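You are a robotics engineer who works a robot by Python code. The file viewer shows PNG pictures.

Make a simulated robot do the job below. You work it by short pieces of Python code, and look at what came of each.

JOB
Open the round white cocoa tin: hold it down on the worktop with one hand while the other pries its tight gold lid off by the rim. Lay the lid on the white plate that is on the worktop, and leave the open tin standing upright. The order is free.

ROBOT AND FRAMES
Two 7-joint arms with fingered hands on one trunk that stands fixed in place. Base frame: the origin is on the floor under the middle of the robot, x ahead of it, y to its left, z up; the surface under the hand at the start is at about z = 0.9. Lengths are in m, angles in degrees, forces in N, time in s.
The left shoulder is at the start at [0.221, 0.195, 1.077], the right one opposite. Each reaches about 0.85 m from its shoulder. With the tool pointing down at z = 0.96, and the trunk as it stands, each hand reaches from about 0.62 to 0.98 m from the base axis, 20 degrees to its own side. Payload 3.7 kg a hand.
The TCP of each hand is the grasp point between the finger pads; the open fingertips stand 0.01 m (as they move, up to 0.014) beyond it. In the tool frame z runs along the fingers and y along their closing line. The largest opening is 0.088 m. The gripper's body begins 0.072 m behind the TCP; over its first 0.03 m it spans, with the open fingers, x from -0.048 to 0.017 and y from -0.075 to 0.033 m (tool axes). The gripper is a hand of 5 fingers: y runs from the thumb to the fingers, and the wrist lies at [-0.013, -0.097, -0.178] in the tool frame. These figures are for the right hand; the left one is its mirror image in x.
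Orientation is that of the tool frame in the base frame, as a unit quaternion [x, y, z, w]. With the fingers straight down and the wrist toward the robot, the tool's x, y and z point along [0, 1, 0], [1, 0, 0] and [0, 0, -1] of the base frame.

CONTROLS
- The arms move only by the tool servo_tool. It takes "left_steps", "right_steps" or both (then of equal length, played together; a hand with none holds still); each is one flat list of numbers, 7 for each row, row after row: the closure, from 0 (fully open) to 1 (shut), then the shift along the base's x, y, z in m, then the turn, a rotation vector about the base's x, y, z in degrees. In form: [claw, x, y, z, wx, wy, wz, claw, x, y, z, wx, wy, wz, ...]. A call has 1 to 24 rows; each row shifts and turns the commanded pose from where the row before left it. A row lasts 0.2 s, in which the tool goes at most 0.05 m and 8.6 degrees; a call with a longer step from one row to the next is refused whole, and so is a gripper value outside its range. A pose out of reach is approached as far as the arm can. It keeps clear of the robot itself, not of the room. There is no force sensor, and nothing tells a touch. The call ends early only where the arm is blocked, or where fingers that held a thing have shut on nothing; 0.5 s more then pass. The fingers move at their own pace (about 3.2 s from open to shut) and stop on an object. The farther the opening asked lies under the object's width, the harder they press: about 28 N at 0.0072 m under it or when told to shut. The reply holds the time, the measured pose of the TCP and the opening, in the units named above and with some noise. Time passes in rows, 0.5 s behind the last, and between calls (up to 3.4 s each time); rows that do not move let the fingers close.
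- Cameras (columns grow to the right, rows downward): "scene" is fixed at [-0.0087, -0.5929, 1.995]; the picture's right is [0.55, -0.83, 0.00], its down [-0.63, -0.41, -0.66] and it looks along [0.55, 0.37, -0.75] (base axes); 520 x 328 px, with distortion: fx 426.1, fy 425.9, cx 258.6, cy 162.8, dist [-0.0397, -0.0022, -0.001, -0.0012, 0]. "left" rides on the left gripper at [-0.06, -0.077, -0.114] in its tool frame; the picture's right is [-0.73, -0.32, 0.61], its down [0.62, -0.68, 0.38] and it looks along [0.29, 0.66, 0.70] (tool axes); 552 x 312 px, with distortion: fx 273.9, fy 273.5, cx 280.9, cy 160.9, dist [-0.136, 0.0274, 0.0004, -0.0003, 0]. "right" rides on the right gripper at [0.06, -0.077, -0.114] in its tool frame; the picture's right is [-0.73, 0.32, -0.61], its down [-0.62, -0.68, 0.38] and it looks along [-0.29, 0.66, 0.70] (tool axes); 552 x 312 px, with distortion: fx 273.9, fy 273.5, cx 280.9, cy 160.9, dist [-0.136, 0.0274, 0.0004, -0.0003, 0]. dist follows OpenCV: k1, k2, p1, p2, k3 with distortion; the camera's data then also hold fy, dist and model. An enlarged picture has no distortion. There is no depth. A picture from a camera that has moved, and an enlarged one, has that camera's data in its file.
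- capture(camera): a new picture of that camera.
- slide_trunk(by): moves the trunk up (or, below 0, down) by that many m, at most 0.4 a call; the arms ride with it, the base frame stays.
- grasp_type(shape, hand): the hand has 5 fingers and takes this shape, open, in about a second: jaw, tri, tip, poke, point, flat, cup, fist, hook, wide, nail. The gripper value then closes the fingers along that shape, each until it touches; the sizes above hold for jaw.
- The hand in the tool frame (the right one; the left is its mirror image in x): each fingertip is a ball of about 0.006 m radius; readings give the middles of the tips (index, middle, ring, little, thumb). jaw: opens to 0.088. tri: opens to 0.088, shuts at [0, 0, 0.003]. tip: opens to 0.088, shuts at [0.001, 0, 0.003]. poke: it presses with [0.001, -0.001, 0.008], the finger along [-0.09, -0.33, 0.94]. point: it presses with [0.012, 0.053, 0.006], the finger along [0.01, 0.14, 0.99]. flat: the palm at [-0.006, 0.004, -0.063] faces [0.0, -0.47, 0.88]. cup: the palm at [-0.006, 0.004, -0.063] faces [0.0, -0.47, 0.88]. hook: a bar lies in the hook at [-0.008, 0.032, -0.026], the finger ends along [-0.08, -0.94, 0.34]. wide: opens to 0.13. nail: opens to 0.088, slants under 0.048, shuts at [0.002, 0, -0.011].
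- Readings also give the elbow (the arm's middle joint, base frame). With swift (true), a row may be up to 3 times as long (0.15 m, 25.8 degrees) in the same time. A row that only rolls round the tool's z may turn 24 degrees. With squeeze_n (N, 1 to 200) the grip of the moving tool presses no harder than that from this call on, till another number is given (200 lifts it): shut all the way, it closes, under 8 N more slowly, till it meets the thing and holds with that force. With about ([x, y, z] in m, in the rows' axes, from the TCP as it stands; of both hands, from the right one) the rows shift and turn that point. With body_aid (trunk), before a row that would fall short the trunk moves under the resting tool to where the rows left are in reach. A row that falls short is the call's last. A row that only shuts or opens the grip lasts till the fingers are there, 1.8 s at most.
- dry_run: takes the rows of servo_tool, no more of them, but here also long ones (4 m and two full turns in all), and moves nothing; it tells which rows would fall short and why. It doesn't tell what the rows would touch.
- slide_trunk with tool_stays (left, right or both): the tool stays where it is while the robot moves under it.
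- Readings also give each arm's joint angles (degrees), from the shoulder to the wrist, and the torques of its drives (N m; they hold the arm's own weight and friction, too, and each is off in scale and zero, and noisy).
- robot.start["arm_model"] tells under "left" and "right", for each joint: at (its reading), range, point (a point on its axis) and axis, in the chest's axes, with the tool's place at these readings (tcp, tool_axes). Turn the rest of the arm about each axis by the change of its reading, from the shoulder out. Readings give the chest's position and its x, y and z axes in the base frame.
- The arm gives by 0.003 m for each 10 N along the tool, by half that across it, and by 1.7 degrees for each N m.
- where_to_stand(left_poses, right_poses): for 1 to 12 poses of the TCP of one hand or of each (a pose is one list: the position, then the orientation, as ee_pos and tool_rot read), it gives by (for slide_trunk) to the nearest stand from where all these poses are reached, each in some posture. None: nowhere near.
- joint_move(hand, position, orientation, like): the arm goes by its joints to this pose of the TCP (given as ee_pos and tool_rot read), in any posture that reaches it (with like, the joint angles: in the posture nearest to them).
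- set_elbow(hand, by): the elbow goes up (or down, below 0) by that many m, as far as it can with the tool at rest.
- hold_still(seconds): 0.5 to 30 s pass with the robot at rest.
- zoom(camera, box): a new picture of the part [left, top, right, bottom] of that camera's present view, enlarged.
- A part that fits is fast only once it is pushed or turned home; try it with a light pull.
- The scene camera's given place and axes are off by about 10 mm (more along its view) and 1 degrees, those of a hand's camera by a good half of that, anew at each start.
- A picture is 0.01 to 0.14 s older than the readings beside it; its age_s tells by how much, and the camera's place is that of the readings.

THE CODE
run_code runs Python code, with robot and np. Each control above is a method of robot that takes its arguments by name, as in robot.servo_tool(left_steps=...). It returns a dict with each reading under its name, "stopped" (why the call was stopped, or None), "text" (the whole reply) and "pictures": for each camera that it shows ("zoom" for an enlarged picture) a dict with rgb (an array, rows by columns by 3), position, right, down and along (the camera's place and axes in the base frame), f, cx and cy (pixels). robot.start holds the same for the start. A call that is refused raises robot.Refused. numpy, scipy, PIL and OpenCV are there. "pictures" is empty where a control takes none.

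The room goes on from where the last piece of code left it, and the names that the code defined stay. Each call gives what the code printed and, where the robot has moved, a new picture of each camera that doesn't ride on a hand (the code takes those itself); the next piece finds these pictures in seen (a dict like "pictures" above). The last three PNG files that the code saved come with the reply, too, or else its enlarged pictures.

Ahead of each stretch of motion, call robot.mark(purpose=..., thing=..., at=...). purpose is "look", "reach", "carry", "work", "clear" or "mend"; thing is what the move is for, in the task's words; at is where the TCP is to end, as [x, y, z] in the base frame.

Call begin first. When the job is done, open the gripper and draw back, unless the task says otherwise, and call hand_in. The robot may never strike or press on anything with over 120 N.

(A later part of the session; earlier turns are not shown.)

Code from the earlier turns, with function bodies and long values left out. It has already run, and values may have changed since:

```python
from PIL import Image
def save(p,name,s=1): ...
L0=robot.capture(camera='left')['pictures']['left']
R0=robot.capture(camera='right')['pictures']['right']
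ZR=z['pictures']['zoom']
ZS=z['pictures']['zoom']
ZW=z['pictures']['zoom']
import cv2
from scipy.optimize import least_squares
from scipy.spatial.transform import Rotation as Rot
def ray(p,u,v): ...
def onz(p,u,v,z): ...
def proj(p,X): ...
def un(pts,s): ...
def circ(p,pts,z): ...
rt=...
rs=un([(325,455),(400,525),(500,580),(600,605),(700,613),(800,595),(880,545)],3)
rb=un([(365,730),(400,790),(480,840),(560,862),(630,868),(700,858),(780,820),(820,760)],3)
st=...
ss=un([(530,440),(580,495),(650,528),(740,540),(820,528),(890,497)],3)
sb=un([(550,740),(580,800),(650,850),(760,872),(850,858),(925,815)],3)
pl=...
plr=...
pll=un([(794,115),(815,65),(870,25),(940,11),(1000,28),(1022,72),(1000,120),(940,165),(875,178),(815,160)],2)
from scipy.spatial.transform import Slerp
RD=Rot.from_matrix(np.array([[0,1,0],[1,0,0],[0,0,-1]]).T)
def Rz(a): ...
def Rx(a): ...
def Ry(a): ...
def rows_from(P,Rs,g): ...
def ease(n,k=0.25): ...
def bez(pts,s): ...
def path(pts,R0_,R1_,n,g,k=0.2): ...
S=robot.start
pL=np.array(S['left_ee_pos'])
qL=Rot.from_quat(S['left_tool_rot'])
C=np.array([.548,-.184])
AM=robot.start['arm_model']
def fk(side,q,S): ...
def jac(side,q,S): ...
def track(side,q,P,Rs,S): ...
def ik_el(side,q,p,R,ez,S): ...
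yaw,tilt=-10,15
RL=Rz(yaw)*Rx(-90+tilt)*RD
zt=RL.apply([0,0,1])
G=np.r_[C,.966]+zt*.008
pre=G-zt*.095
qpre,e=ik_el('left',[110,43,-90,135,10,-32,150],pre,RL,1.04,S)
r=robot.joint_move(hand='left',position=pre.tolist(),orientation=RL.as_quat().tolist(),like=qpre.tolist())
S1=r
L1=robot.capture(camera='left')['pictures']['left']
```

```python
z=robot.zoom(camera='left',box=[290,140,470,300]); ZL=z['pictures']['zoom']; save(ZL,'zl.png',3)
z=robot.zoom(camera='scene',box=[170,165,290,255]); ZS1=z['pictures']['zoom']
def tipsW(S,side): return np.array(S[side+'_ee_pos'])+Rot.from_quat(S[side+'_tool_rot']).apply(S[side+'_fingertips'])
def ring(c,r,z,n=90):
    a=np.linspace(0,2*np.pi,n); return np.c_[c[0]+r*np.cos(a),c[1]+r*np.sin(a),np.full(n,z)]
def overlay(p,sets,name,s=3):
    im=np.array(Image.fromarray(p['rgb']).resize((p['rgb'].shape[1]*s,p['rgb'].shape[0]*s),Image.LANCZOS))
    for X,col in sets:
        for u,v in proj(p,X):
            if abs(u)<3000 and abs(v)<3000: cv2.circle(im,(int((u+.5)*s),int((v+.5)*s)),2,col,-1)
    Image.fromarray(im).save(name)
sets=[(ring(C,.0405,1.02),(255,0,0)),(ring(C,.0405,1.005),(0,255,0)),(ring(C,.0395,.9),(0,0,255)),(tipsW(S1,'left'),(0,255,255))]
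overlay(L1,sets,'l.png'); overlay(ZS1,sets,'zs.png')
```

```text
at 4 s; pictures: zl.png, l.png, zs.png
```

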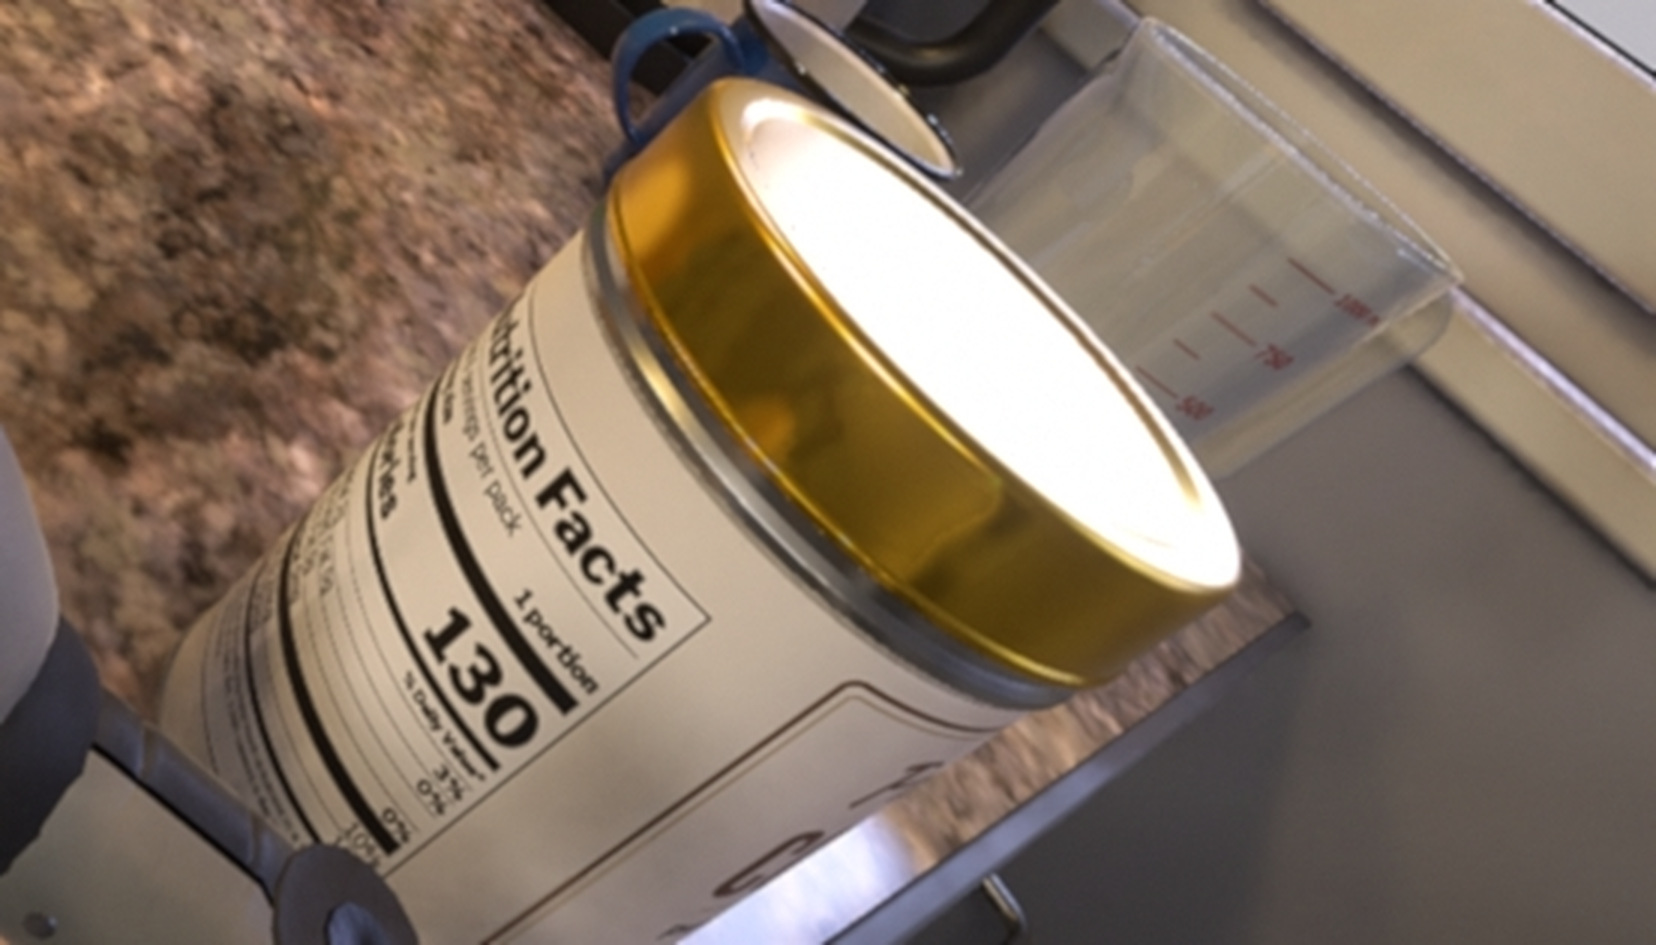

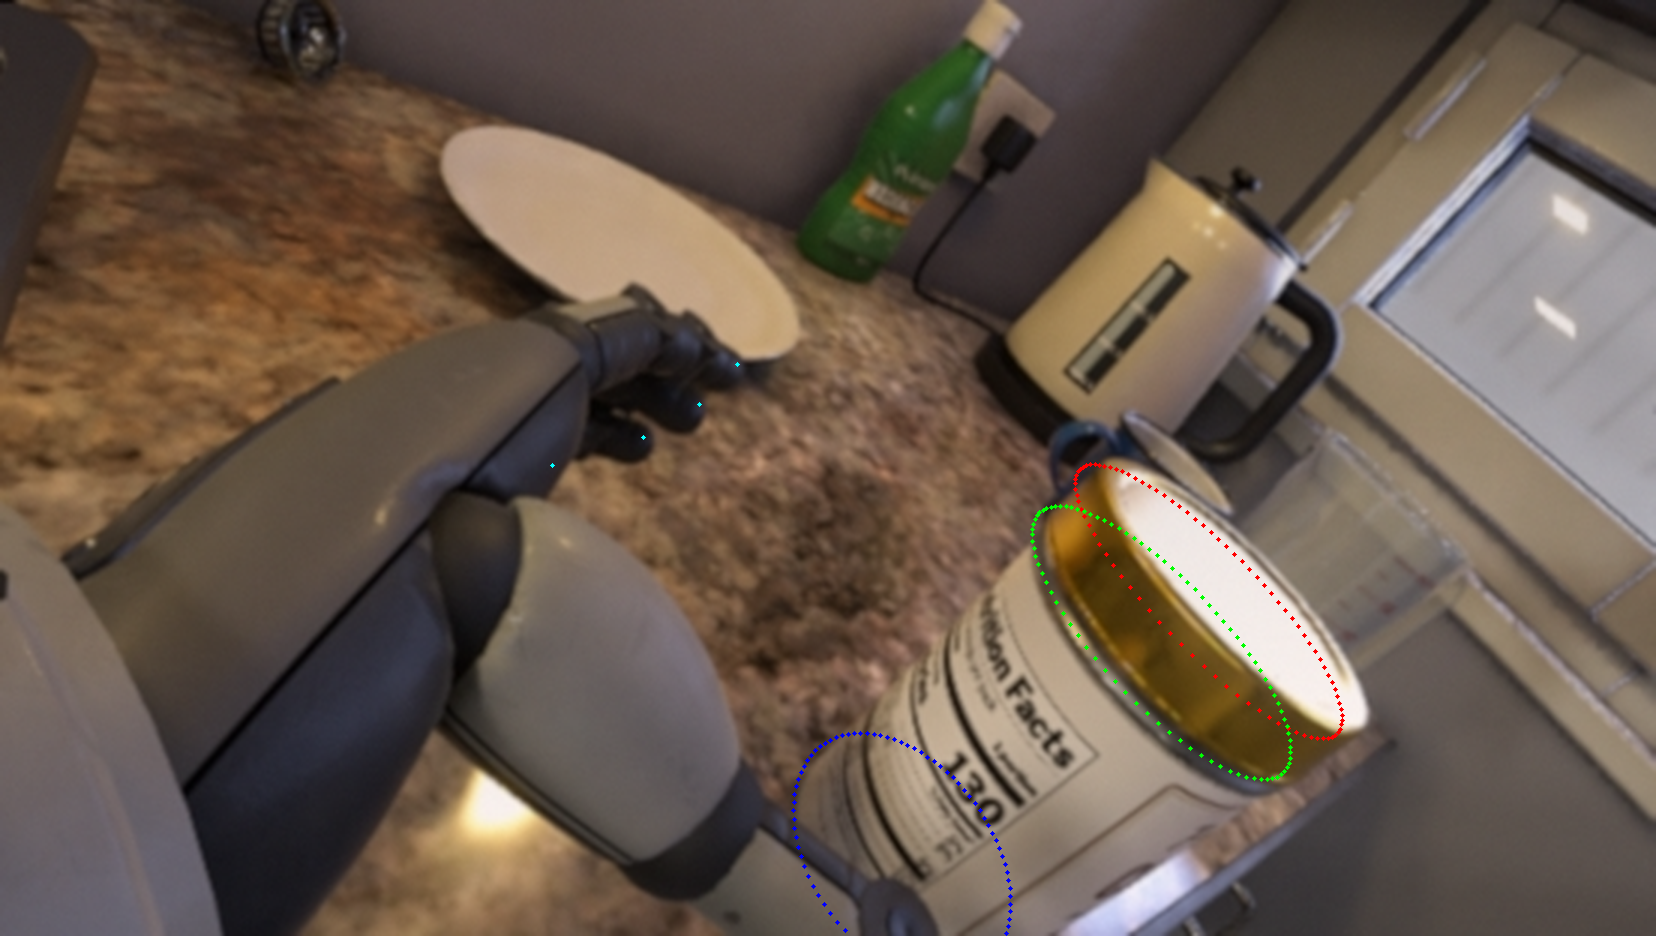

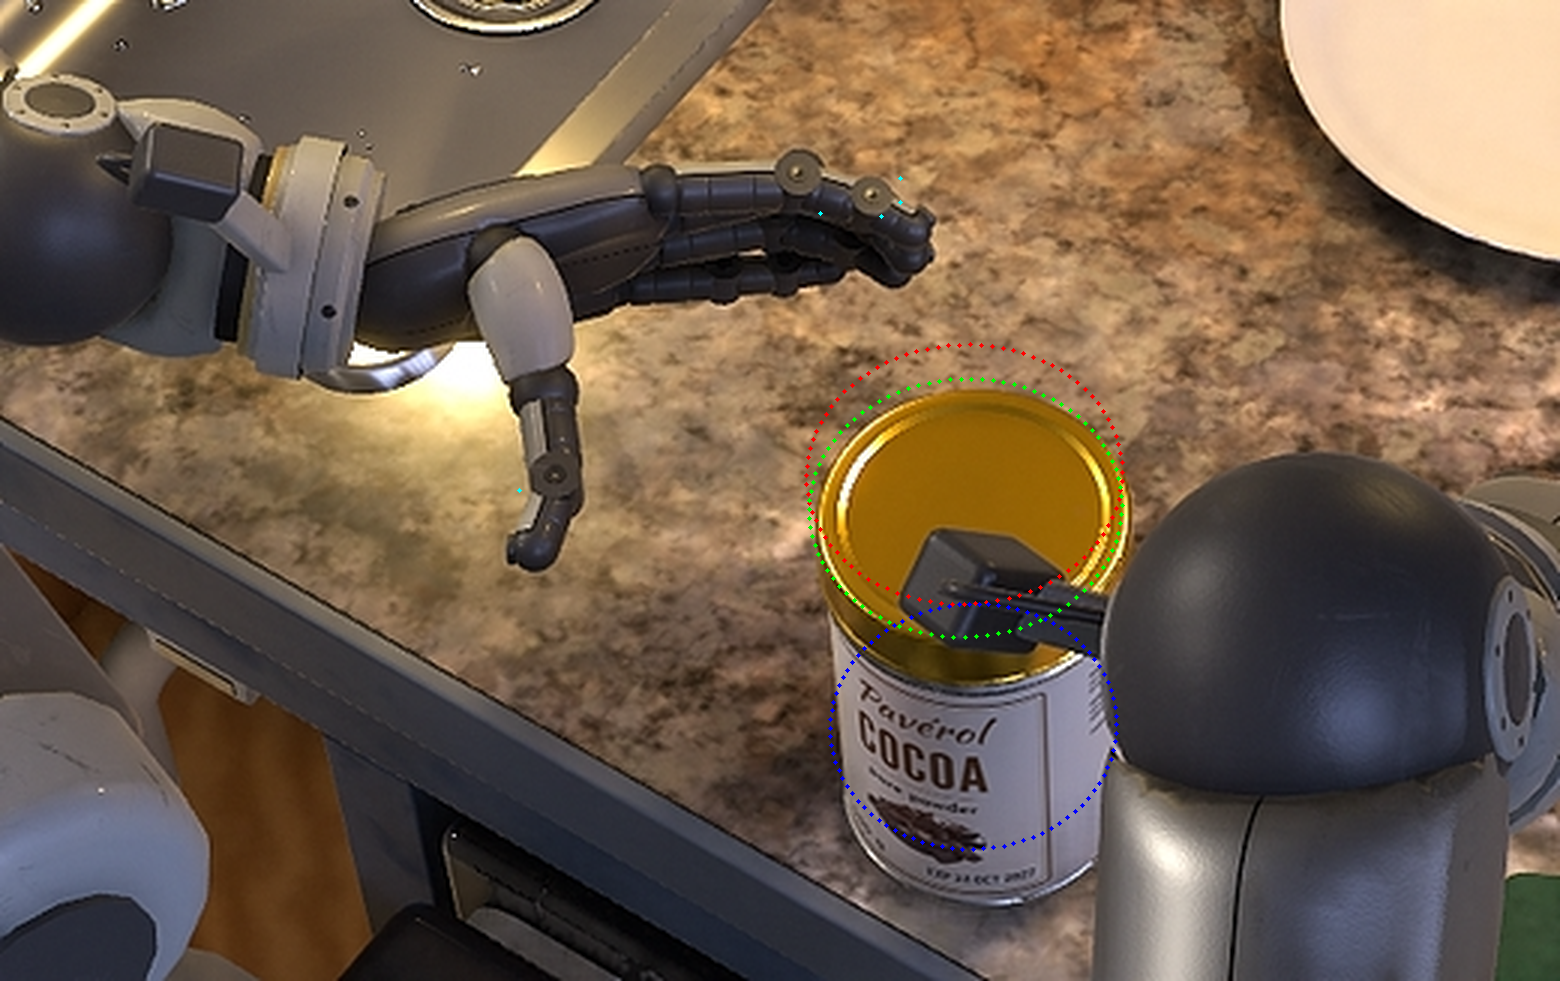

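```python
ZLf=robot.zoom(camera='left',box=[180,85,280,165])['pictures']['zoom']; overlay(ZLf,[(tipsW(S1,'left'),(0,255,255))],'a.png',2)
ZRf=robot.zoom(camera='right',box=[265,110,365,190])['pictures']['zoom']; overlay(ZRf,[(tipsW(S1,'right'),(0,255,255))],'b.png',2)
ZRt=robot.zoom(camera='right',box=[195,240,295,312])['pictures']['zoom']; overlay(ZRt,[(tipsW(S1,'right'),(0,255,255))],'c.png',2)
for n in 'abc':
    im=np.array(Image.open(n+'.png')).astype(float)/255; Image.fromarray((im**.6*255).astype('uint8')).save(n+'.png')
```

```text
at 4 s; pictures: a.png, b.png, c.png
```

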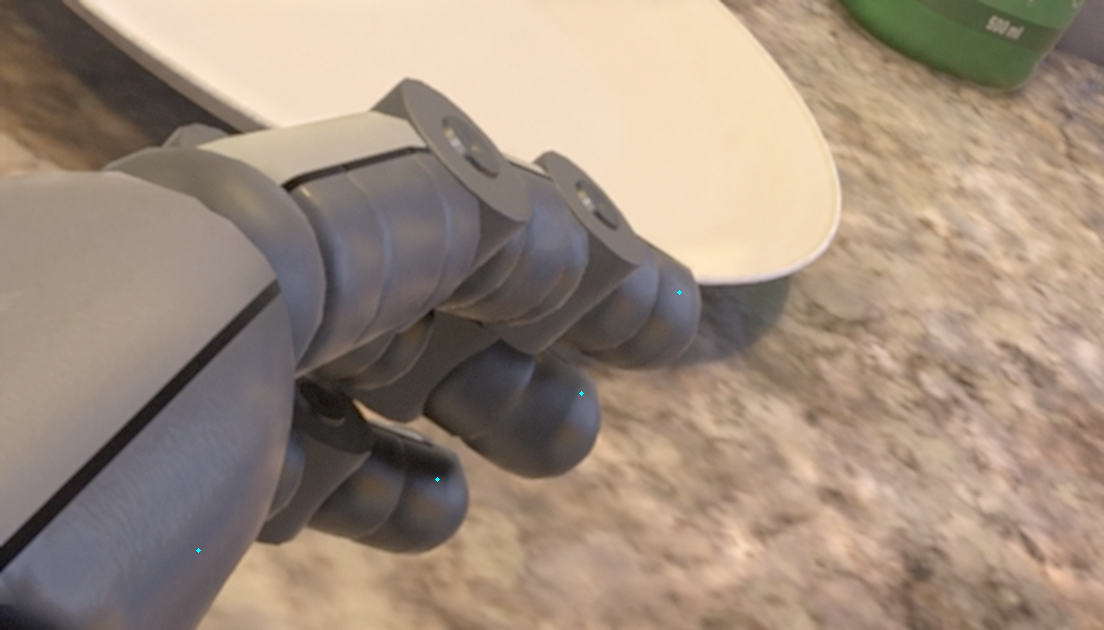

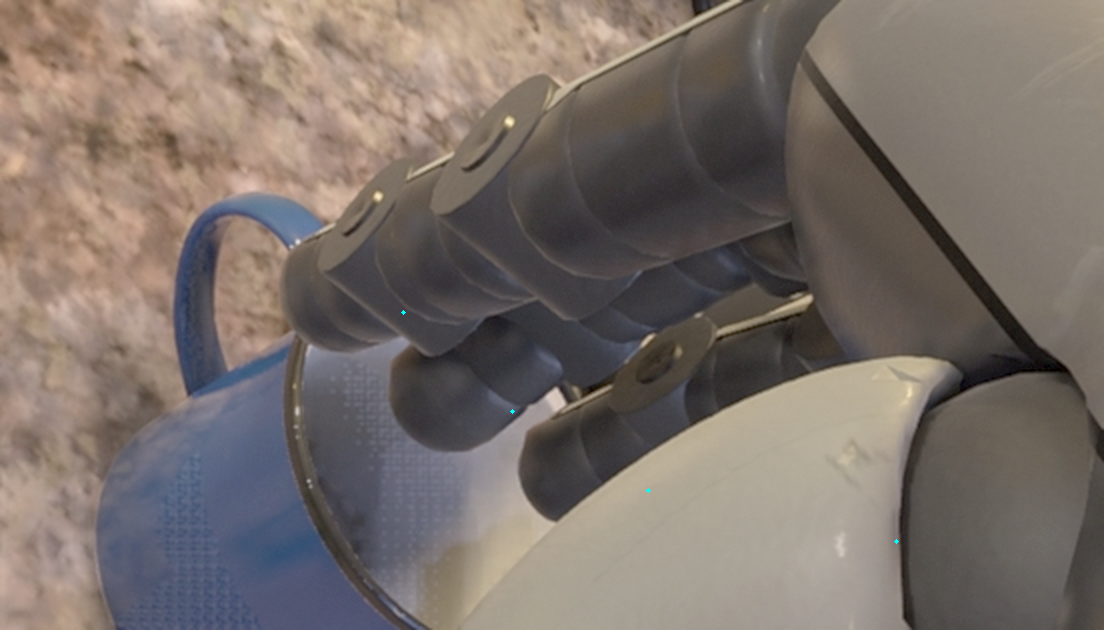

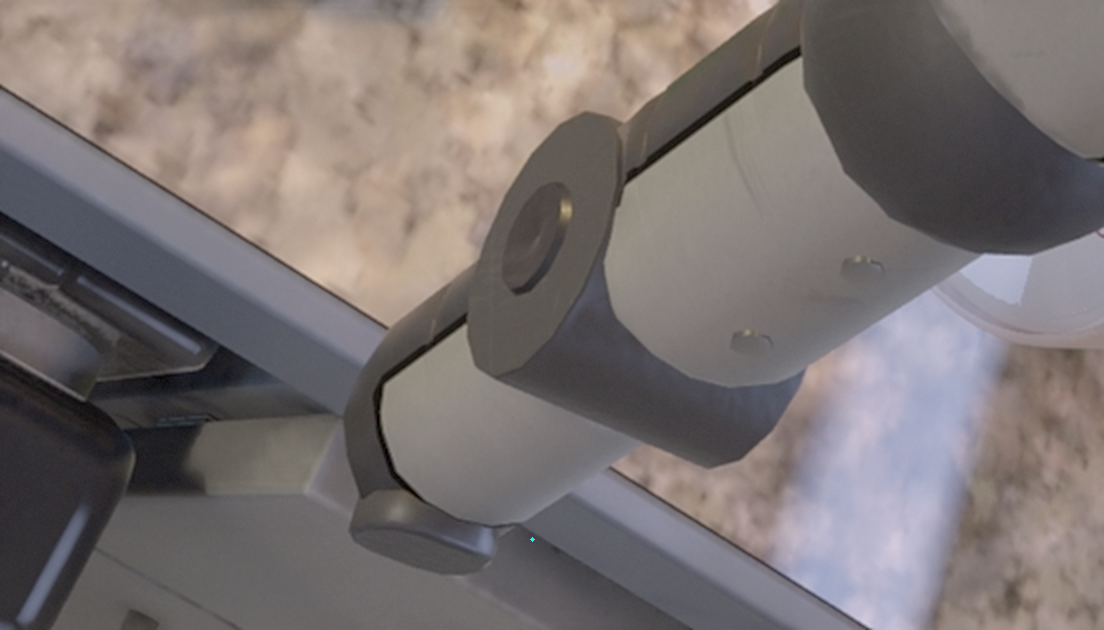

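```python
def corr(p,e):
    A=np.array([p['right'],p['down'],p['along']]).T
    q=dict(p); q['position']=np.array(p['position'])+A@e[:3]; B=A@Rot.from_rotvec(e[3:]).as_matrix()
    q['right'],q['down'],q['along']=B.T; return q
lt=un([(722,82),(728,140),(775,225),(850,330),(940,430),(1040,515),(1130,570),(1200,592),(1238,570),(1205,475),(1140,365),(1050,265),(950,180),(850,115),(780,84)],3)
ls=un([(610,200),(625,270),(680,370),(760,470),(850,560),(940,630),(1020,675),(1080,688)],3)
pl1=un([(441,165),(460,133),(500,125),(570,138),(660,180),(740,238),(790,295),(800,330),(780,357),(560,292),(500,250),(458,205)],3)
tl=tipsW(S1,'left');tr=tipsW(S1,'right')
PTS=[('l',ZLf,tl[i],un([uv],2)[0],1) for i,uv in enumerate([(641,308),(538,416),(408,494)])]
PTS+=[('r',ZRf,tr[i],un([uv],2)[0],1) for i,uv in enumerate([(341,291),(451,390),(579,463)])]
PTS+=[('r',ZRt,tr[4],un([(450,470)],2)[0],.3),('s',ZS1,tl[4],un([(531,549)],3)[0],.7),('s',ZS1,tl[0],un([(912,228)],3)[0],.7)]
CIR=[('r',ZR,'top',rt),('r',ZR,'sk',rs),('r',ZR,'bot',rb),('s',ZS,'top',st),('s',ZS,'sk',ss),('s',ZS,'bot',sb),('l',ZL,'top',lt),('l',ZL,'sk',ls),('s',ZW,'pl',pl),('r',ZR,'pl',plr),('l',L0,'pl',pll),('l',L1,'pl',pl1)]
def cdist(p,c,r,z,pts):
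    U=proj(p,ring(c,r,z,240)); out=[]
    for q in pts:
        d=U[1:]-U[:-1]; w=np.array(q)-U[:-1]; t=np.clip((w*d).sum(1)/(d*d).sum(1),0,1); e=w-t[:,None]*d; n=np.linalg.norm(e,axis=1); i=n.argmin()
        out.append(n[i]*np.sign(d[i,0]*e[i,1]-d[i,1]*e[i,0]))
    dep=(np.r_[c,z]-p['position'])@p['along']
    return np.array(out)/p['f']*dep
def res(x):
    E={'l':x[:6],'r':x[6:12],'s':x[12:18]}; cx,cy,rT,zT,rS,zS,rB,zB,px,py,pr,pz=x[18:]
    geo={'top':((cx,cy),rT,zT),'sk':((cx,cy),rS,zS),'bot':((cx,cy),rB,zB),'pl':((px,py),pr,pz)}
    o=[x[:3]/.004,x[3:6]/.007,x[6:9]/.004,x[9:12]/.007,x[12:15]/[.007,.007,.015],x[15:18]/.012,[(zB-.9)/.01]]
    for k,p,X,uv,w in PTS:
        q=corr(p,E[k]); dep=(X-q['position'])@q['along']; o.append((proj(q,X)[0]-uv)/q['f']*dep/.0007*w)
    for k,p,g,pts in CIR: o.append(cdist(corr(p,E[k]),*geo[g],pts)/(.0015 if g=='pl' else .0007))
    return np.concatenate(o)
X0=np.r_[np.zeros(18),.548,-.184,.04,1.022,.041,1.005,.04,.9,.865,-.195,.1,.922]
sol=least_squares(res,X0,x_scale=.001); X=sol.x; sd=np.sqrt(np.diag(np.linalg.inv(sol.jac.T@sol.jac)))
print(X[:18].reshape(3,6).round(4)); print(X[18:].round(4)); print(sd[18:].round(4),np.std(sol.fun))
```

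```text
[[ 0.0037 -0.0018 -0.0015 -0.0006 -0.0008 -0.0011]
 [ 0.0062  0.0007 -0.0075 -0.0069 -0.0067 -0.0047]
 [-0.002  -0.0021  0.0081  0.0085 -0.0008  0.0143]]
[ 0.5434 -0.1846  0.0392  1.0297  0.0402  1.0121  0.0398  0.9048  0.8675
 -0.1959  0.0996  0.9201]
[0.0007 0.0005 0.0001 0.0007 0.0004 0.0007 0.0004 0.0015 0.002  0.001
 0.0005 0.0014] 0.7504067139980696
at 4 s; pictures: none, as the robot has not moved
```

```python
EL,ER,ES=X[:6],X[6:12],X[12:18]
C=X[18:20].copy(); zT=X[21]; zS=X[23]; zB=X[25]; PC=X[26:28].copy()
p1=np.array(S1['left_ee_pos']); R1=Rot.from_quat(S1['left_tool_rot'])
def ontool(p,uv,s,x,p1,R1):
    o,d=ray(p,*un([uv],s)[0]); o=R1.inv().apply(o-p1); d=R1.inv().apply(d); return (o+d*(x-o[0])/d[0]).round(4)
cs=corr(ZS1,ES)
for n,uv,x in [('iMCP',(660,188),-.008),('iPIPcap',(798,173),-.014),('iDIPcap',(872,193),-.012),('itip',(912,228),-.0056),('tbase',(505,255),-.005),('tMCP',(545,392),-.002),('tIPcap',(553,473),-.008),('ttip',(531,549),0)]:
    print(n,ontool(cs,uv,3,x,p1,R1))
def tri(rs_):
    A=sum(np.eye(3)-np.outer(d,d) for o,d in rs_); b=sum((np.eye(3)-np.outer(d,d))@o for o,d in rs_); return np.linalg.solve(A,b)
cl=corr(L1,EL)
for n,a,b in [('tbase',(503,257),(485,560)),('tMCP',(545,390),(690,815)),('tIPcap',(553,473),(900,925))]:
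    print(n,R1.inv().apply(tri([ray(cs,*un([a],3)[0]),ray(cl,*un([b],3)[0])])-p1).round(4))
p2=np.array(S1['right_ee_pos']); R2=Rot.from_quat(S1['right_tool_rot'])
for x in (.006,.009):
    print('jaw IPcap',ontool(corr(ZRt,ER),(540,238),2,x,p2,R2),'MCP',ontool(corr(R0,ER),(600,485),2,x-.007,p2,R2),'iPIP',ontool(corr(ZRf,ER),(490,143),2,x+.006,p2,R2),'iDIP',ontool(corr(ZRf,ER),(365,213),2,x+.005,p2,R2))
```

```text
iMCP [-0.008   0.0242 -0.0662]
iPIPcap [-0.014   0.0534 -0.043 ]
iDIPcap [-0.012   0.0655 -0.0258]
itip [-0.0056  0.0693 -0.0127]
tbase [-0.005  -0.0204 -0.0795]
tMCP [-0.002  -0.0389 -0.0434]
tIPcap [-0.008  -0.0556 -0.0229]
ttip [ 0.     -0.0717 -0.0131]
tbase [-0.0109 -0.0223 -0.0783]
tMCP [ 0.0012 -0.0372 -0.0448]
tIPcap [-0.0075 -0.0548 -0.0232]
jaw IPcap [ 0.006  -0.0427 -0.0124] MCP [-0.001  -0.0295 -0.0372] iPIP [ 0.012   0.0394 -0.0279] iDIP [ 0.011   0.0452 -0.0093]
jaw IPcap [ 0.009  -0.0449 -0.0189] MCP [ 0.002  -0.0321 -0.0416] iPIP [ 0.015   0.0312 -0.0342] iDIP [ 0.014   0.0369 -0.0167]
at 4 s; pictures: none, as the robot has not moved
```

```python
zt=RL.apply([0,0,1]); G=np.r_[C,.968]+zt*.004
robot.mark(purpose='reach',thing='cocoa tin',at=G.round(4).tolist())
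rows=path([pre,G],RL,RL,6,np.linspace(0.02,.12,6),k=.3)
r=robot.servo_tool(left_steps=rows); S2=r
def show(r,sides=('left','right')):
    print('t',r['t'],'stopped',r['stopped'])
    for s in sides:
        for k in('ee_pos','tool_rot','width','fingertips','joint angles','joint torques','elbow'): print(s,k,r[s+'_'+k])
show(r,['left']); print(G)
L2=robot.capture(camera='left')['pictures']['left']; save(L2,'l.png',2)
ZS2=robot.zoom(camera='scene',box=[190,175,290,255])['pictures']['zoom']; save(ZS2,'zs.png',3)
```

```text
max step 0.0199 0.0
t 5.9 stopped None
left ee_pos [0.5425, -0.1885, 0.9676]
left tool_rot [0.609, 0.508, -0.467, 0.391]
left width 0.1123
left fingertips [[-0.0046, 0.0563, -0.0042], [0.0086, 0.0606, -0.0046], [0.0242, 0.0633, -0.0073], [0.0372, 0.0605, -0.0262], [0.0, -0.0529, -0.0016]]
left joint angles [105.4, 24.6, -86.7, 128.7, 7.8, -44.4, 147.1]
left joint torques [19.75, -0.73, 7.45, 1.61, -0.67, 0.15, 0.28]
left elbow [0.5171, 0.3052, 0.9693]
[ 0.54277652 -0.18838605  0.96696472]
at 6 s; pictures: scene, l.png, zs.png
```

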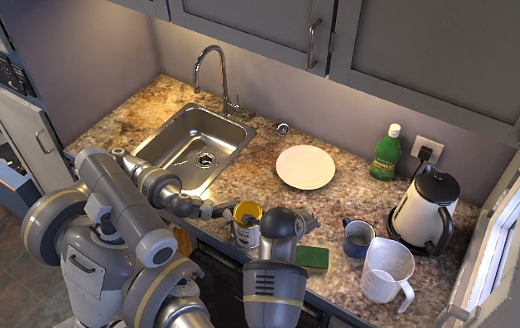

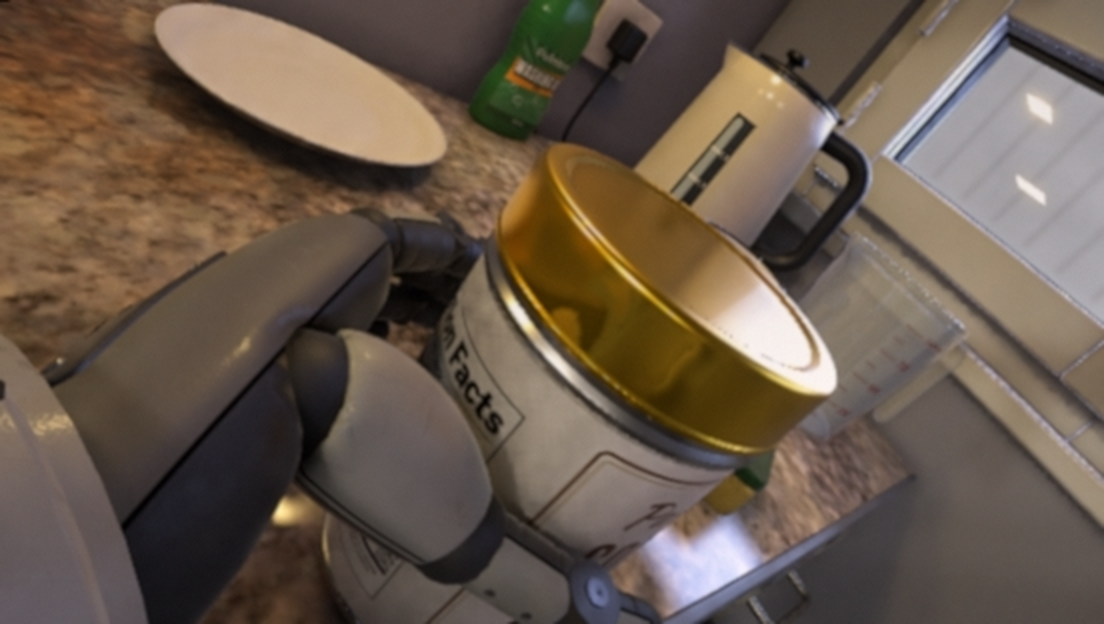

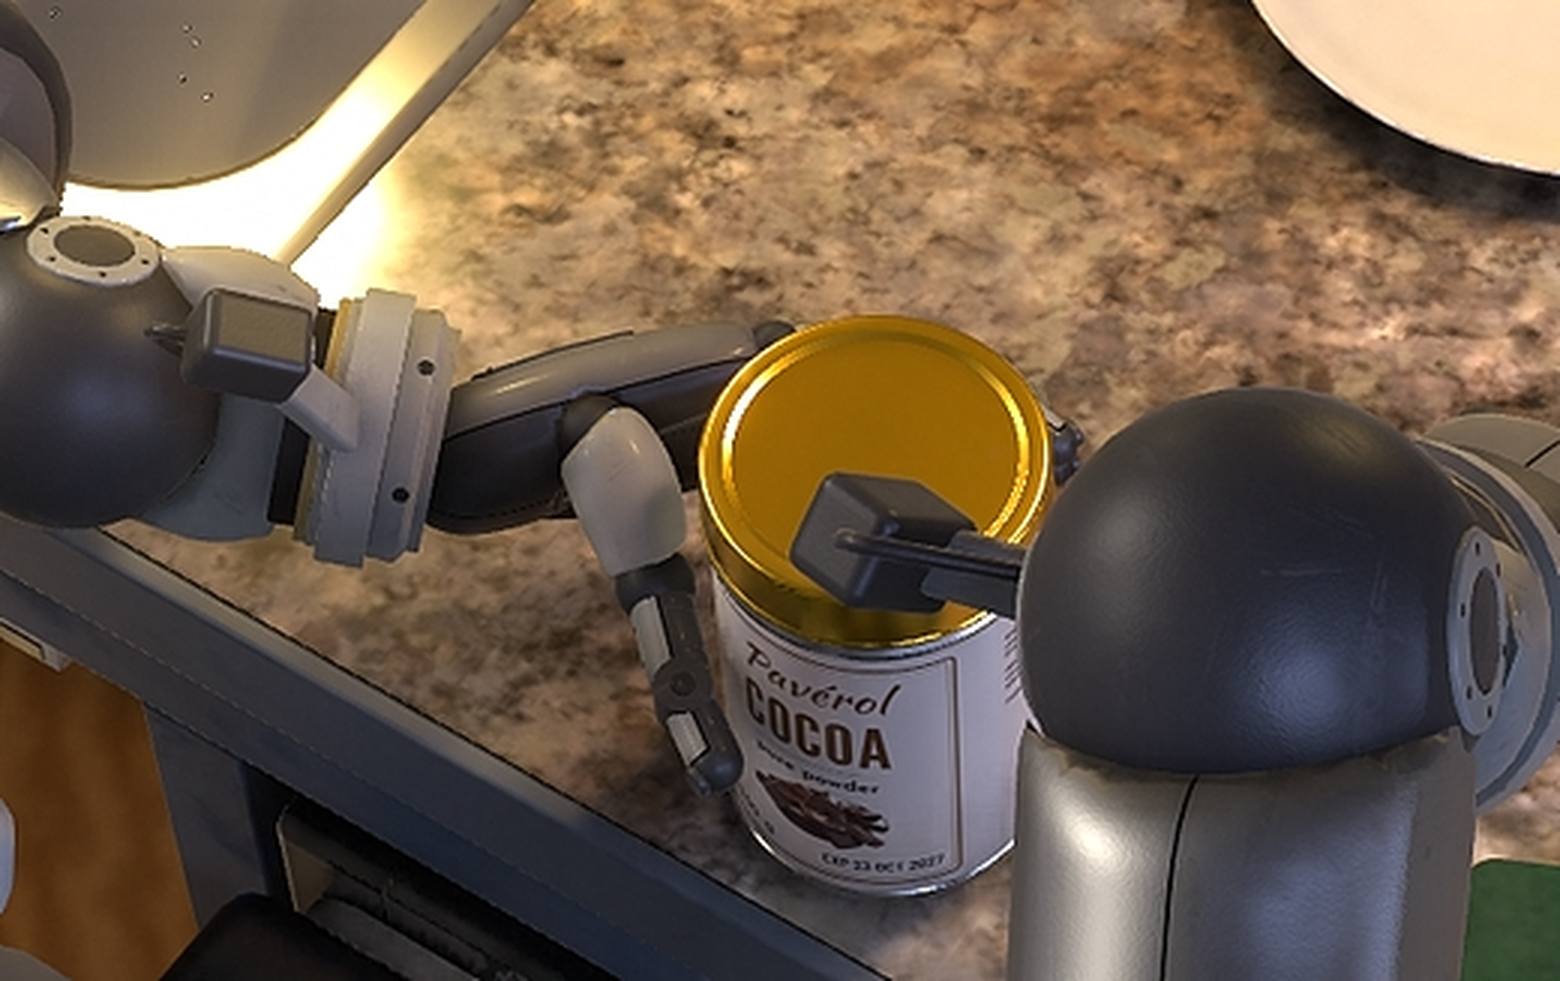

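```python
ZE=robot.zoom(camera='scene',box=[80,125,170,195])['pictures']['zoom']
pp=fk('left',S2['left_joint angles'],S2)[0]; print(pp.round(3))
overlay(corr(ZE,ES),[(pp,(0,255,0))],'a.png',2)
sets=[(ring(C,.0392,zT),(255,0,0)),(ring(C,.0402,zS),(0,255,0)),(ring(C,.0398,zB),(0,0,255)),(tipsW(S2,'left'),(0,255,255))]
overlay(corr(L2,EL),sets,'l.png',2)
ZR2=robot.zoom(camera='right',box=[0,0,180,180])['pictures']['zoom']; overlay(corr(ZR2,ER),sets,'r.png',3)
```

```text
[[ 2.200e-01  1.240e-01  1.078e+00]
 [ 2.200e-01  1.940e-01  1.078e+00]
 [ 3.050e-01  2.360e-01  1.047e+00]
 [ 5.170e-01  3.050e-01  9.710e-01]
 [ 5.230e-01  2.030e-01  9.740e-01]
 [ 4.790e-01  1.000e-03  1.001e+00]
 [ 5.040e-01 -4.700e-02  9.890e-01]]
at 6 s; pictures: a.png, l.png, r.png
```

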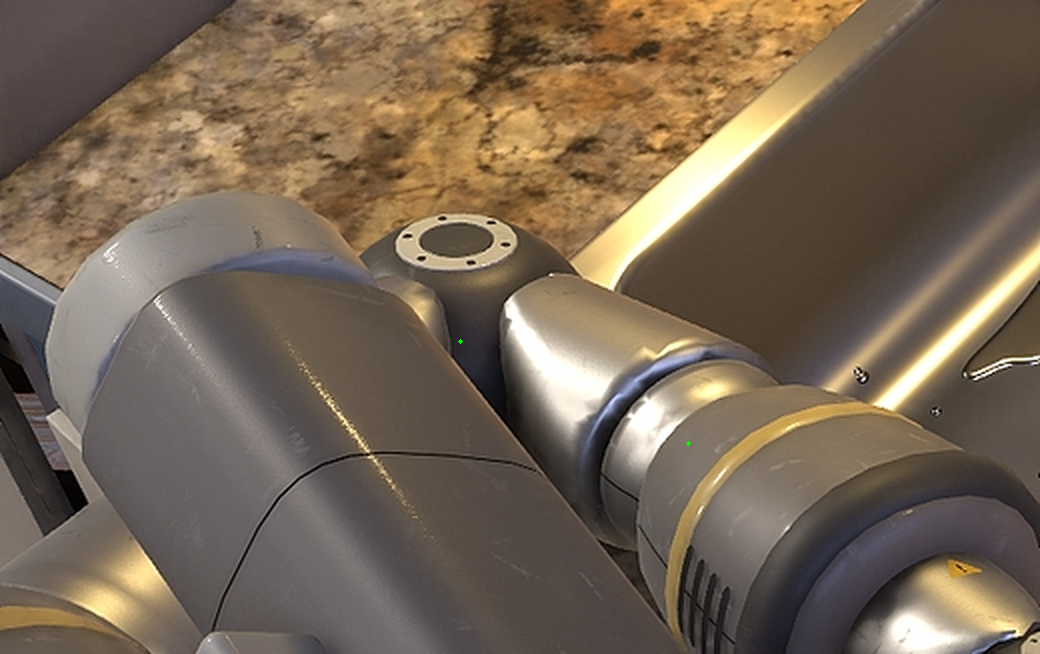

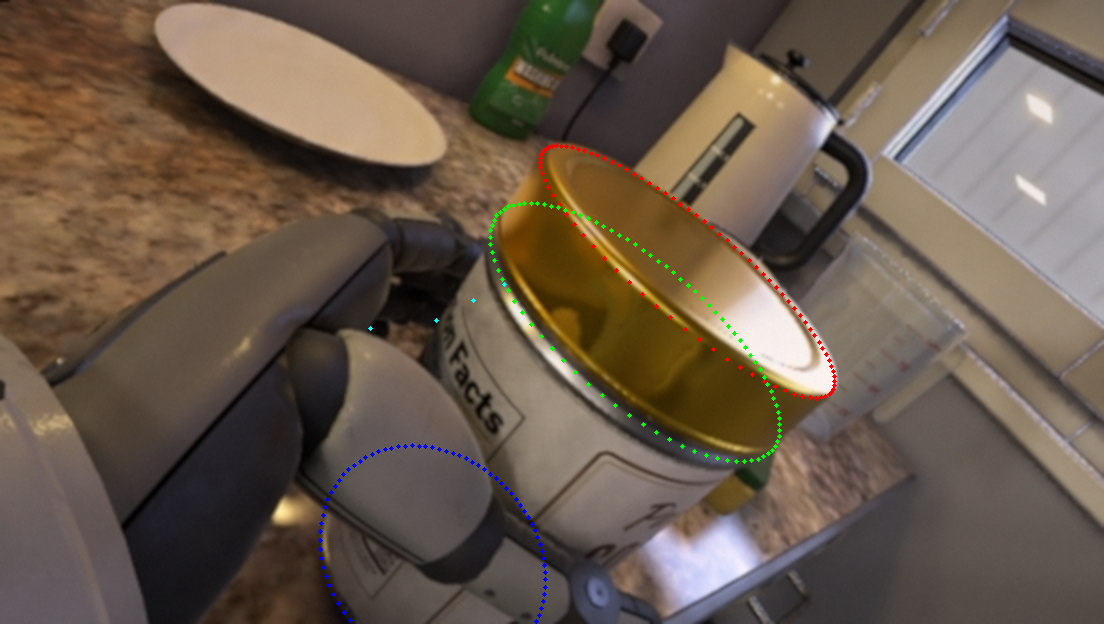

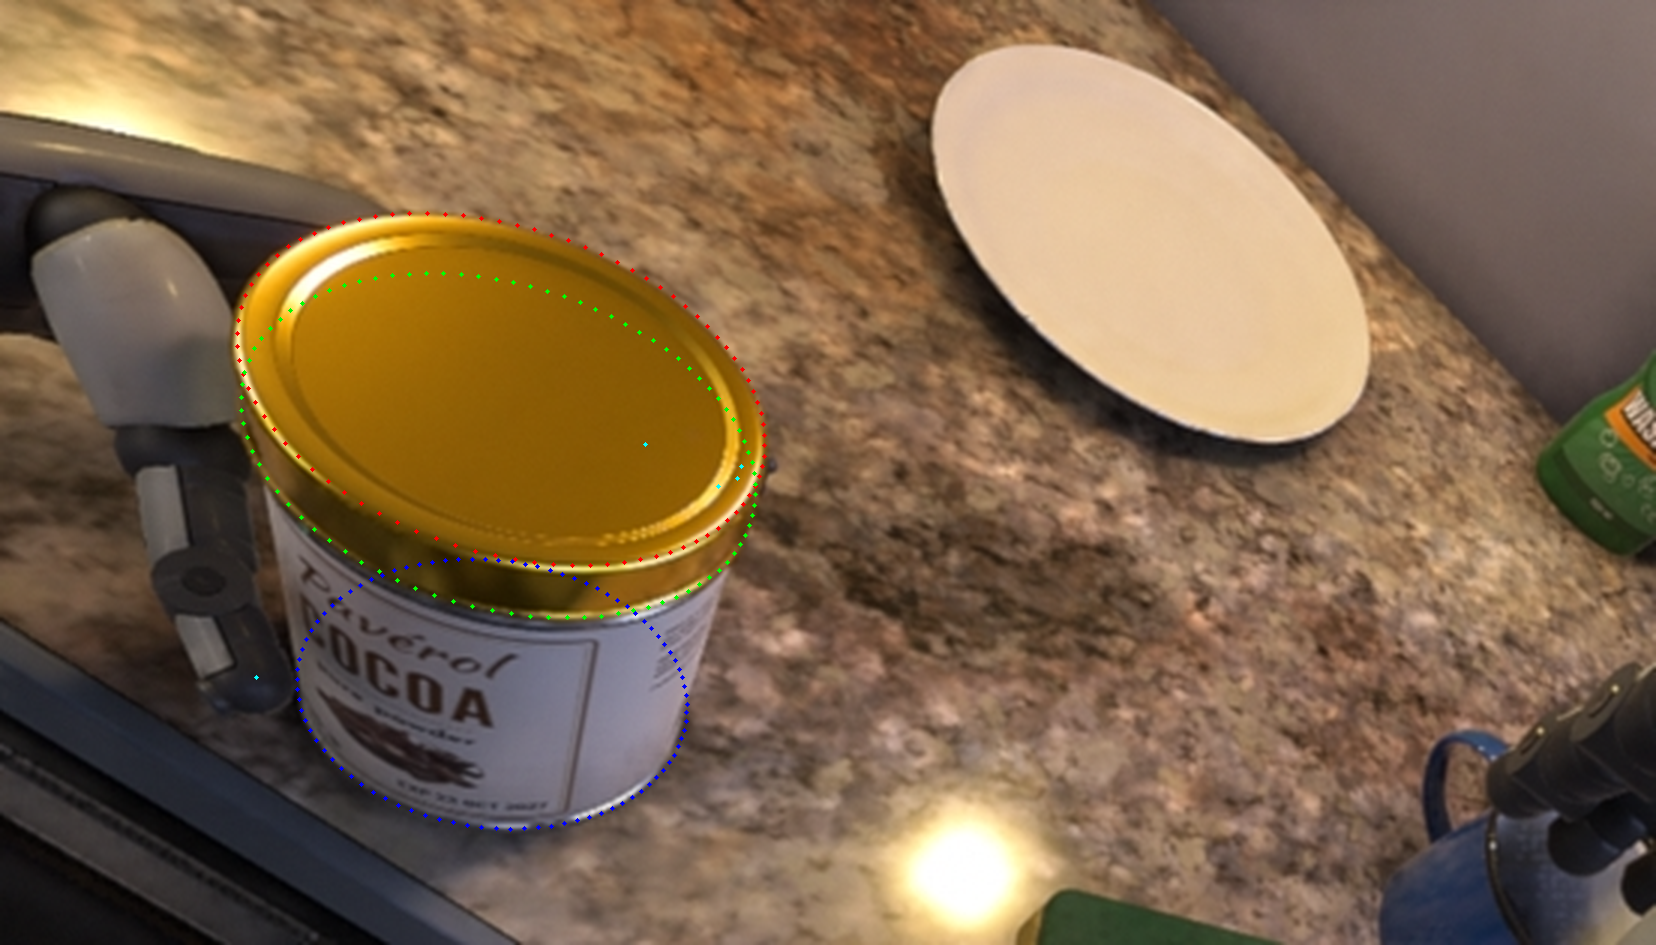

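```python
r=robot.set_elbow(hand='left',by=0.035); print(r['left_elbow'],r['left_ee_pos'],r['left_joint angles'],r['left_joint torques'])
S2b=r
RR=Rz(20)*RD
GR=np.r_[C,zT-.009]+RR.apply([.004,0,0])
robot.mark(purpose='reach',thing='cocoa tin and its gold lid',at=GR.round(4).tolist())
r=robot.grasp_type(shape='wide',hand='right')
pR=np.array(r['right_ee_pos']);qR=Rot.from_quat(r['right_tool_rot'])
preR=GR+[0,0,.035]
n=12
rr=path([pR,preR+[0,0,.07],preR],qR,RR,n,np.linspace(0,.08,n),k=.25)
ll=[]
for g in np.minimum(np.linspace(.18,1.3,n),1): ll+=[float(g),0,0,0,0,0,0]
d=robot.dry_run(left_steps=ll,right_steps=rr); print(d['text'])
if 'every row is in reach' in d['text']:
    r=robot.servo_tool(left_steps=ll,right_steps=rr); S3=r; show(r)
    L3=robot.capture(camera='left')['pictures']['left']; overlay(corr(L3,EL),sets[:3]+[(tipsW(r,'right'),(0,255,255))],'l.png',2)
    R3=robot.capture(camera='right')['pictures']['right']; overlay(corr(R3,ER),sets[:3]+[(tipsW(r,'left'),(0,255,255))],'r.png',2)
    ZS3=robot.zoom(camera='scene',box=[190,175,290,255])['pictures']['zoom']; save(ZS3,'zs.png',2)
```

```text
[0.5277, 0.3064, 1.003] [0.5423, -0.1882, 0.9674] [112.8, 24.6, -93.6, 128.8, 3.2, -43.7, 157.6] [19.65, -1.74, 8.23, 1.11, -0.56, 0.05, 0.19]
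max step 0.033 2.08
every row is in reach
left fingertips at the last pose, as now bent (base frame): [[0.606, -0.195, 0.973], [0.606, -0.192, 0.959], [0.608, -0.186, 0.947], [0.608, -0.166, 0.937], [0.481, -0.171, 0.969]]
right fingertips at the last pose, as now bent (base frame): [[0.606, -0.153, 1.067], [0.611, -0.166, 1.066], [0.614, -0.18, 1.068], [0.614, -0.196, 1.084], [0.477, -0.205, 1.069]]
t 10.5 stopped None
left ee_pos [0.5423, -0.1882, 0.9675]
left tool_rot [0.609, 0.509, -0.466, 0.391]
left width 0.0821
left fingertips [[-0.0051, 0.0421, 0.0042], [0.0093, 0.0426, 0.0042], [0.0227, 0.0412, -0.0001], [0.0355, 0.0384, -0.0118], [0.0007, -0.0426, 0.0033]]
left joint angles [112.8, 24.6, -93.5, 128.8, 3.2, -43.8, 157.4]
left joint torques [20.1, 0.21, 7.99, 0.93, -0.55, -0.15, 0.32]
left elbow [0.5285, 0.3072, 1.007]
right ee_pos [0.5414, -0.1827, 1.0567]
right tool_rot [0.574, 0.819, 0.0, 0.0]
right width 0.1217
right fingertips [[0.0053, 0.0655, -0.0078], [-0.0087, 0.0668, -0.0073], [-0.0232, 0.0675, -0.0101], [-0.037, 0.0602, -0.0264], [-0.0003, -0.0656, -0.0076]]
right joint angles [38.1, 132.0, 20.0, 138.5, 108.8, -41.4, 42.6]
right joint torques [5.63, 7.51, 4.5, -3.26, -0.27, 0.33, 0.12]
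right elbow [0.2399, -0.4366, 1.3084]
at 10 s; pictures: scene, l.png, r.png, zs.png
```

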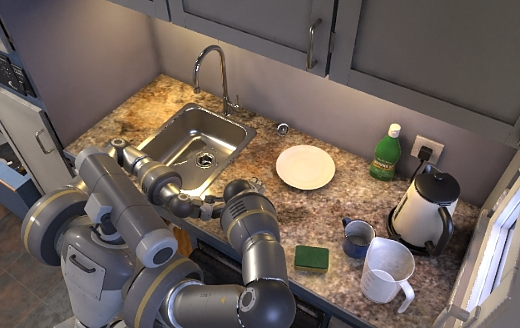

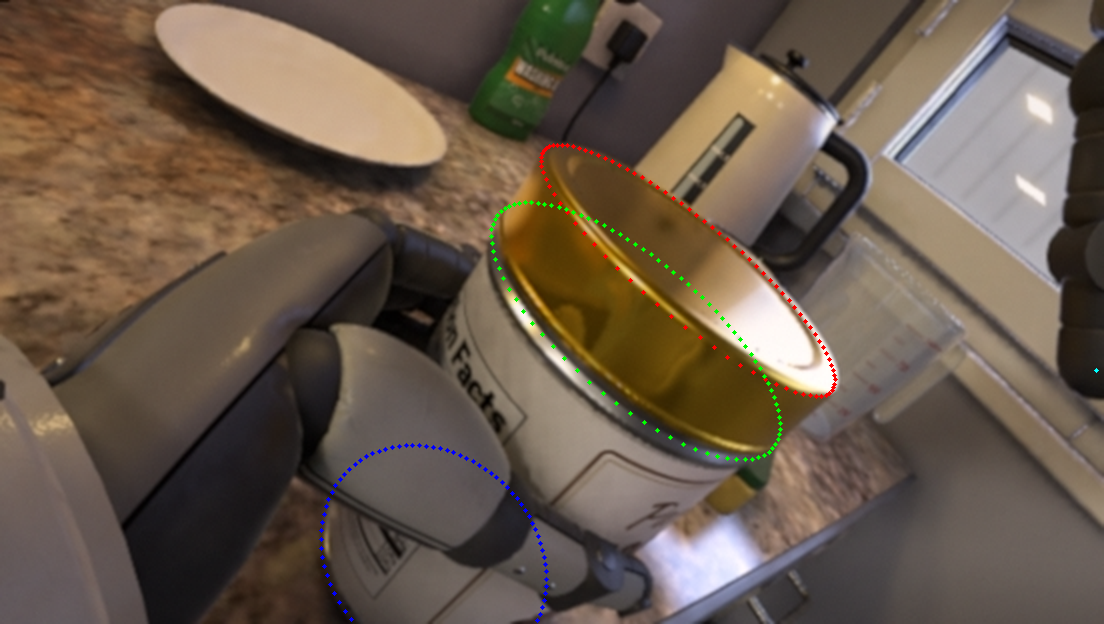

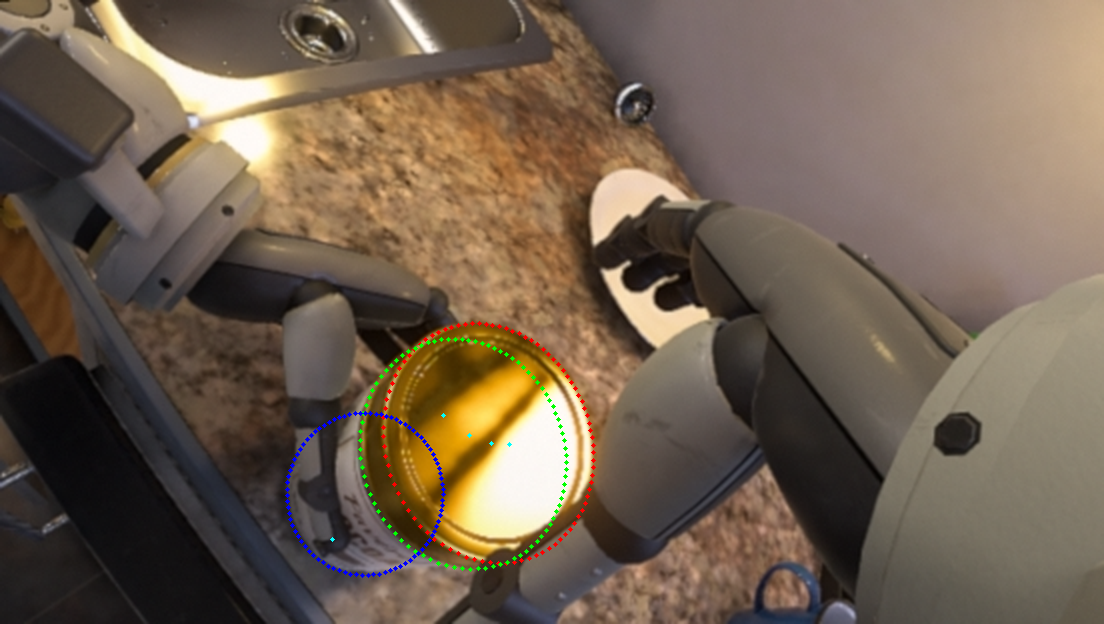

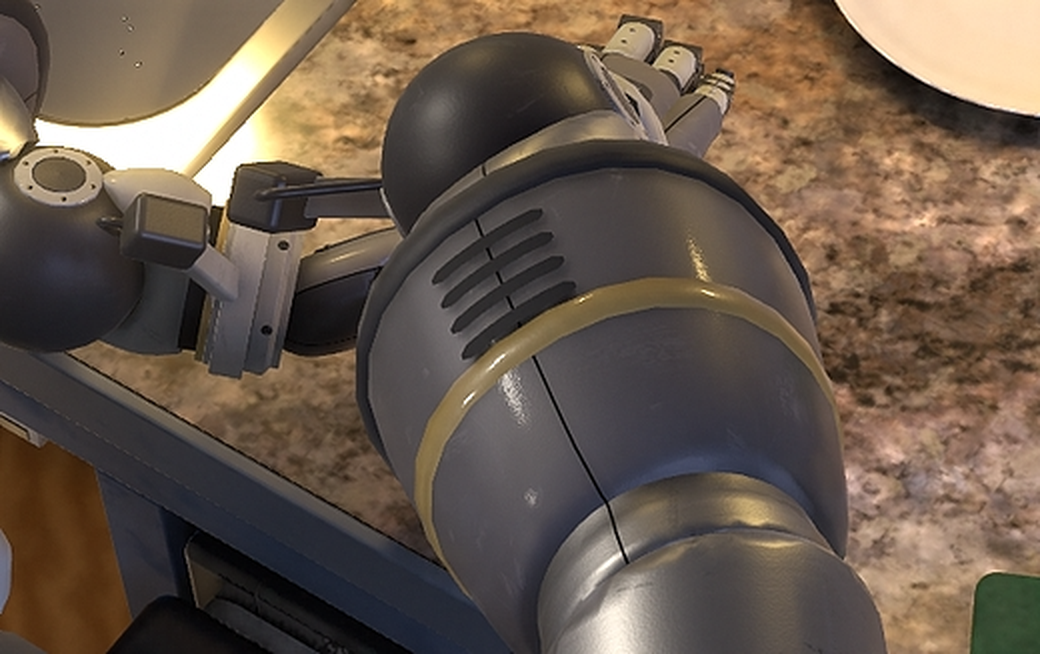

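```python
GR2=GR+[0,0,.001]
robot.mark(purpose='reach',thing='gold lid',at=GR2.round(4).tolist())
rr=path([preR,GR2],RR,RR,4,[.1,.12,.14,.16],k=.4)
ll=[1,0,0,0,0,0,0]*4
for g in (.25,.35,.5,1,1): rr+=[g,0,0,0,0,0,0]; ll+=[1,0,0,-.0003,0,0,0]
d=robot.dry_run(left_steps=ll,right_steps=rr); print(d['text'])
if 'every row is in reach' in d['text']:
    r=robot.servo_tool(left_steps=ll,right_steps=rr); S4=r; show(r)
def look(r,tag=''):
    global Lc,Rc
    Lc=robot.capture(camera='left')['pictures']['left']; overlay(corr(Lc,EL),sets[:3]+[(tipsW(r,'right'),(0,255,255))],'l.png',2)
    Rc=robot.capture(camera='right')['pictures']['right']; overlay(corr(Rc,ER),sets[:3]+[(tipsW(r,'right'),(0,255,255))],'r.png',2)
look(r); L4,R4=Lc,Rc
```

```text
max step 0.012 0.0
every row is in reach
left fingertips at the last pose, as now bent (base frame): [[0.583, -0.201, 0.969], [0.584, -0.197, 0.955], [0.584, -0.19, 0.943], [0.585, -0.175, 0.934], [0.5, -0.184, 0.964]]
right fingertips at the last pose, as now bent (base frame): [[0.602, -0.154, 1.03], [0.607, -0.167, 1.029], [0.613, -0.18, 1.032], [0.612, -0.195, 1.049], [0.48, -0.204, 1.03]]
t 14.4 stopped None
left ee_pos [0.5427, -0.188, 0.9673]
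left tool_rot [0.61, 0.508, -0.467, 0.39]
left width 0.0751
left fingertips [[-0.0051, 0.0421, 0.0042], [0.0093, 0.0426, 0.0042], [0.0233, 0.0426, 0.0013], [0.0355, 0.0384, -0.0118], [0.0011, -0.0431, 0.0029]]
left joint angles [106.5, 24.7, -87.8, 128.6, 7.2, -44.0, 148.6]
left joint torques [17.97, -0.7, 6.33, 1.76, -0.29, 0.13, 0.15]
left elbow [0.5207, 0.3052, 0.9723]
right ee_pos [0.5405, -0.1808, 1.0238]
right tool_rot [0.572, 0.82, 0.0, 0.0]
right width 0.0805
right fingertips [[0.0061, 0.0466, 0.0033], [-0.0086, 0.0471, 0.0024], [-0.0237, 0.043, 0.0004], [-0.0366, 0.0425, -0.0128], [-0.0004, -0.045, 0.0033]]
right joint angles [34.3, 132.5, 17.7, 141.8, 98.9, -37.1, 50.1]
right joint torques [5.02, 8.32, 3.93, -2.49, -0.32, 0.15, 0.17]
right elbow [0.2556, -0.4352, 1.3092]
at 14 s; pictures: scene, l.png, r.png
```

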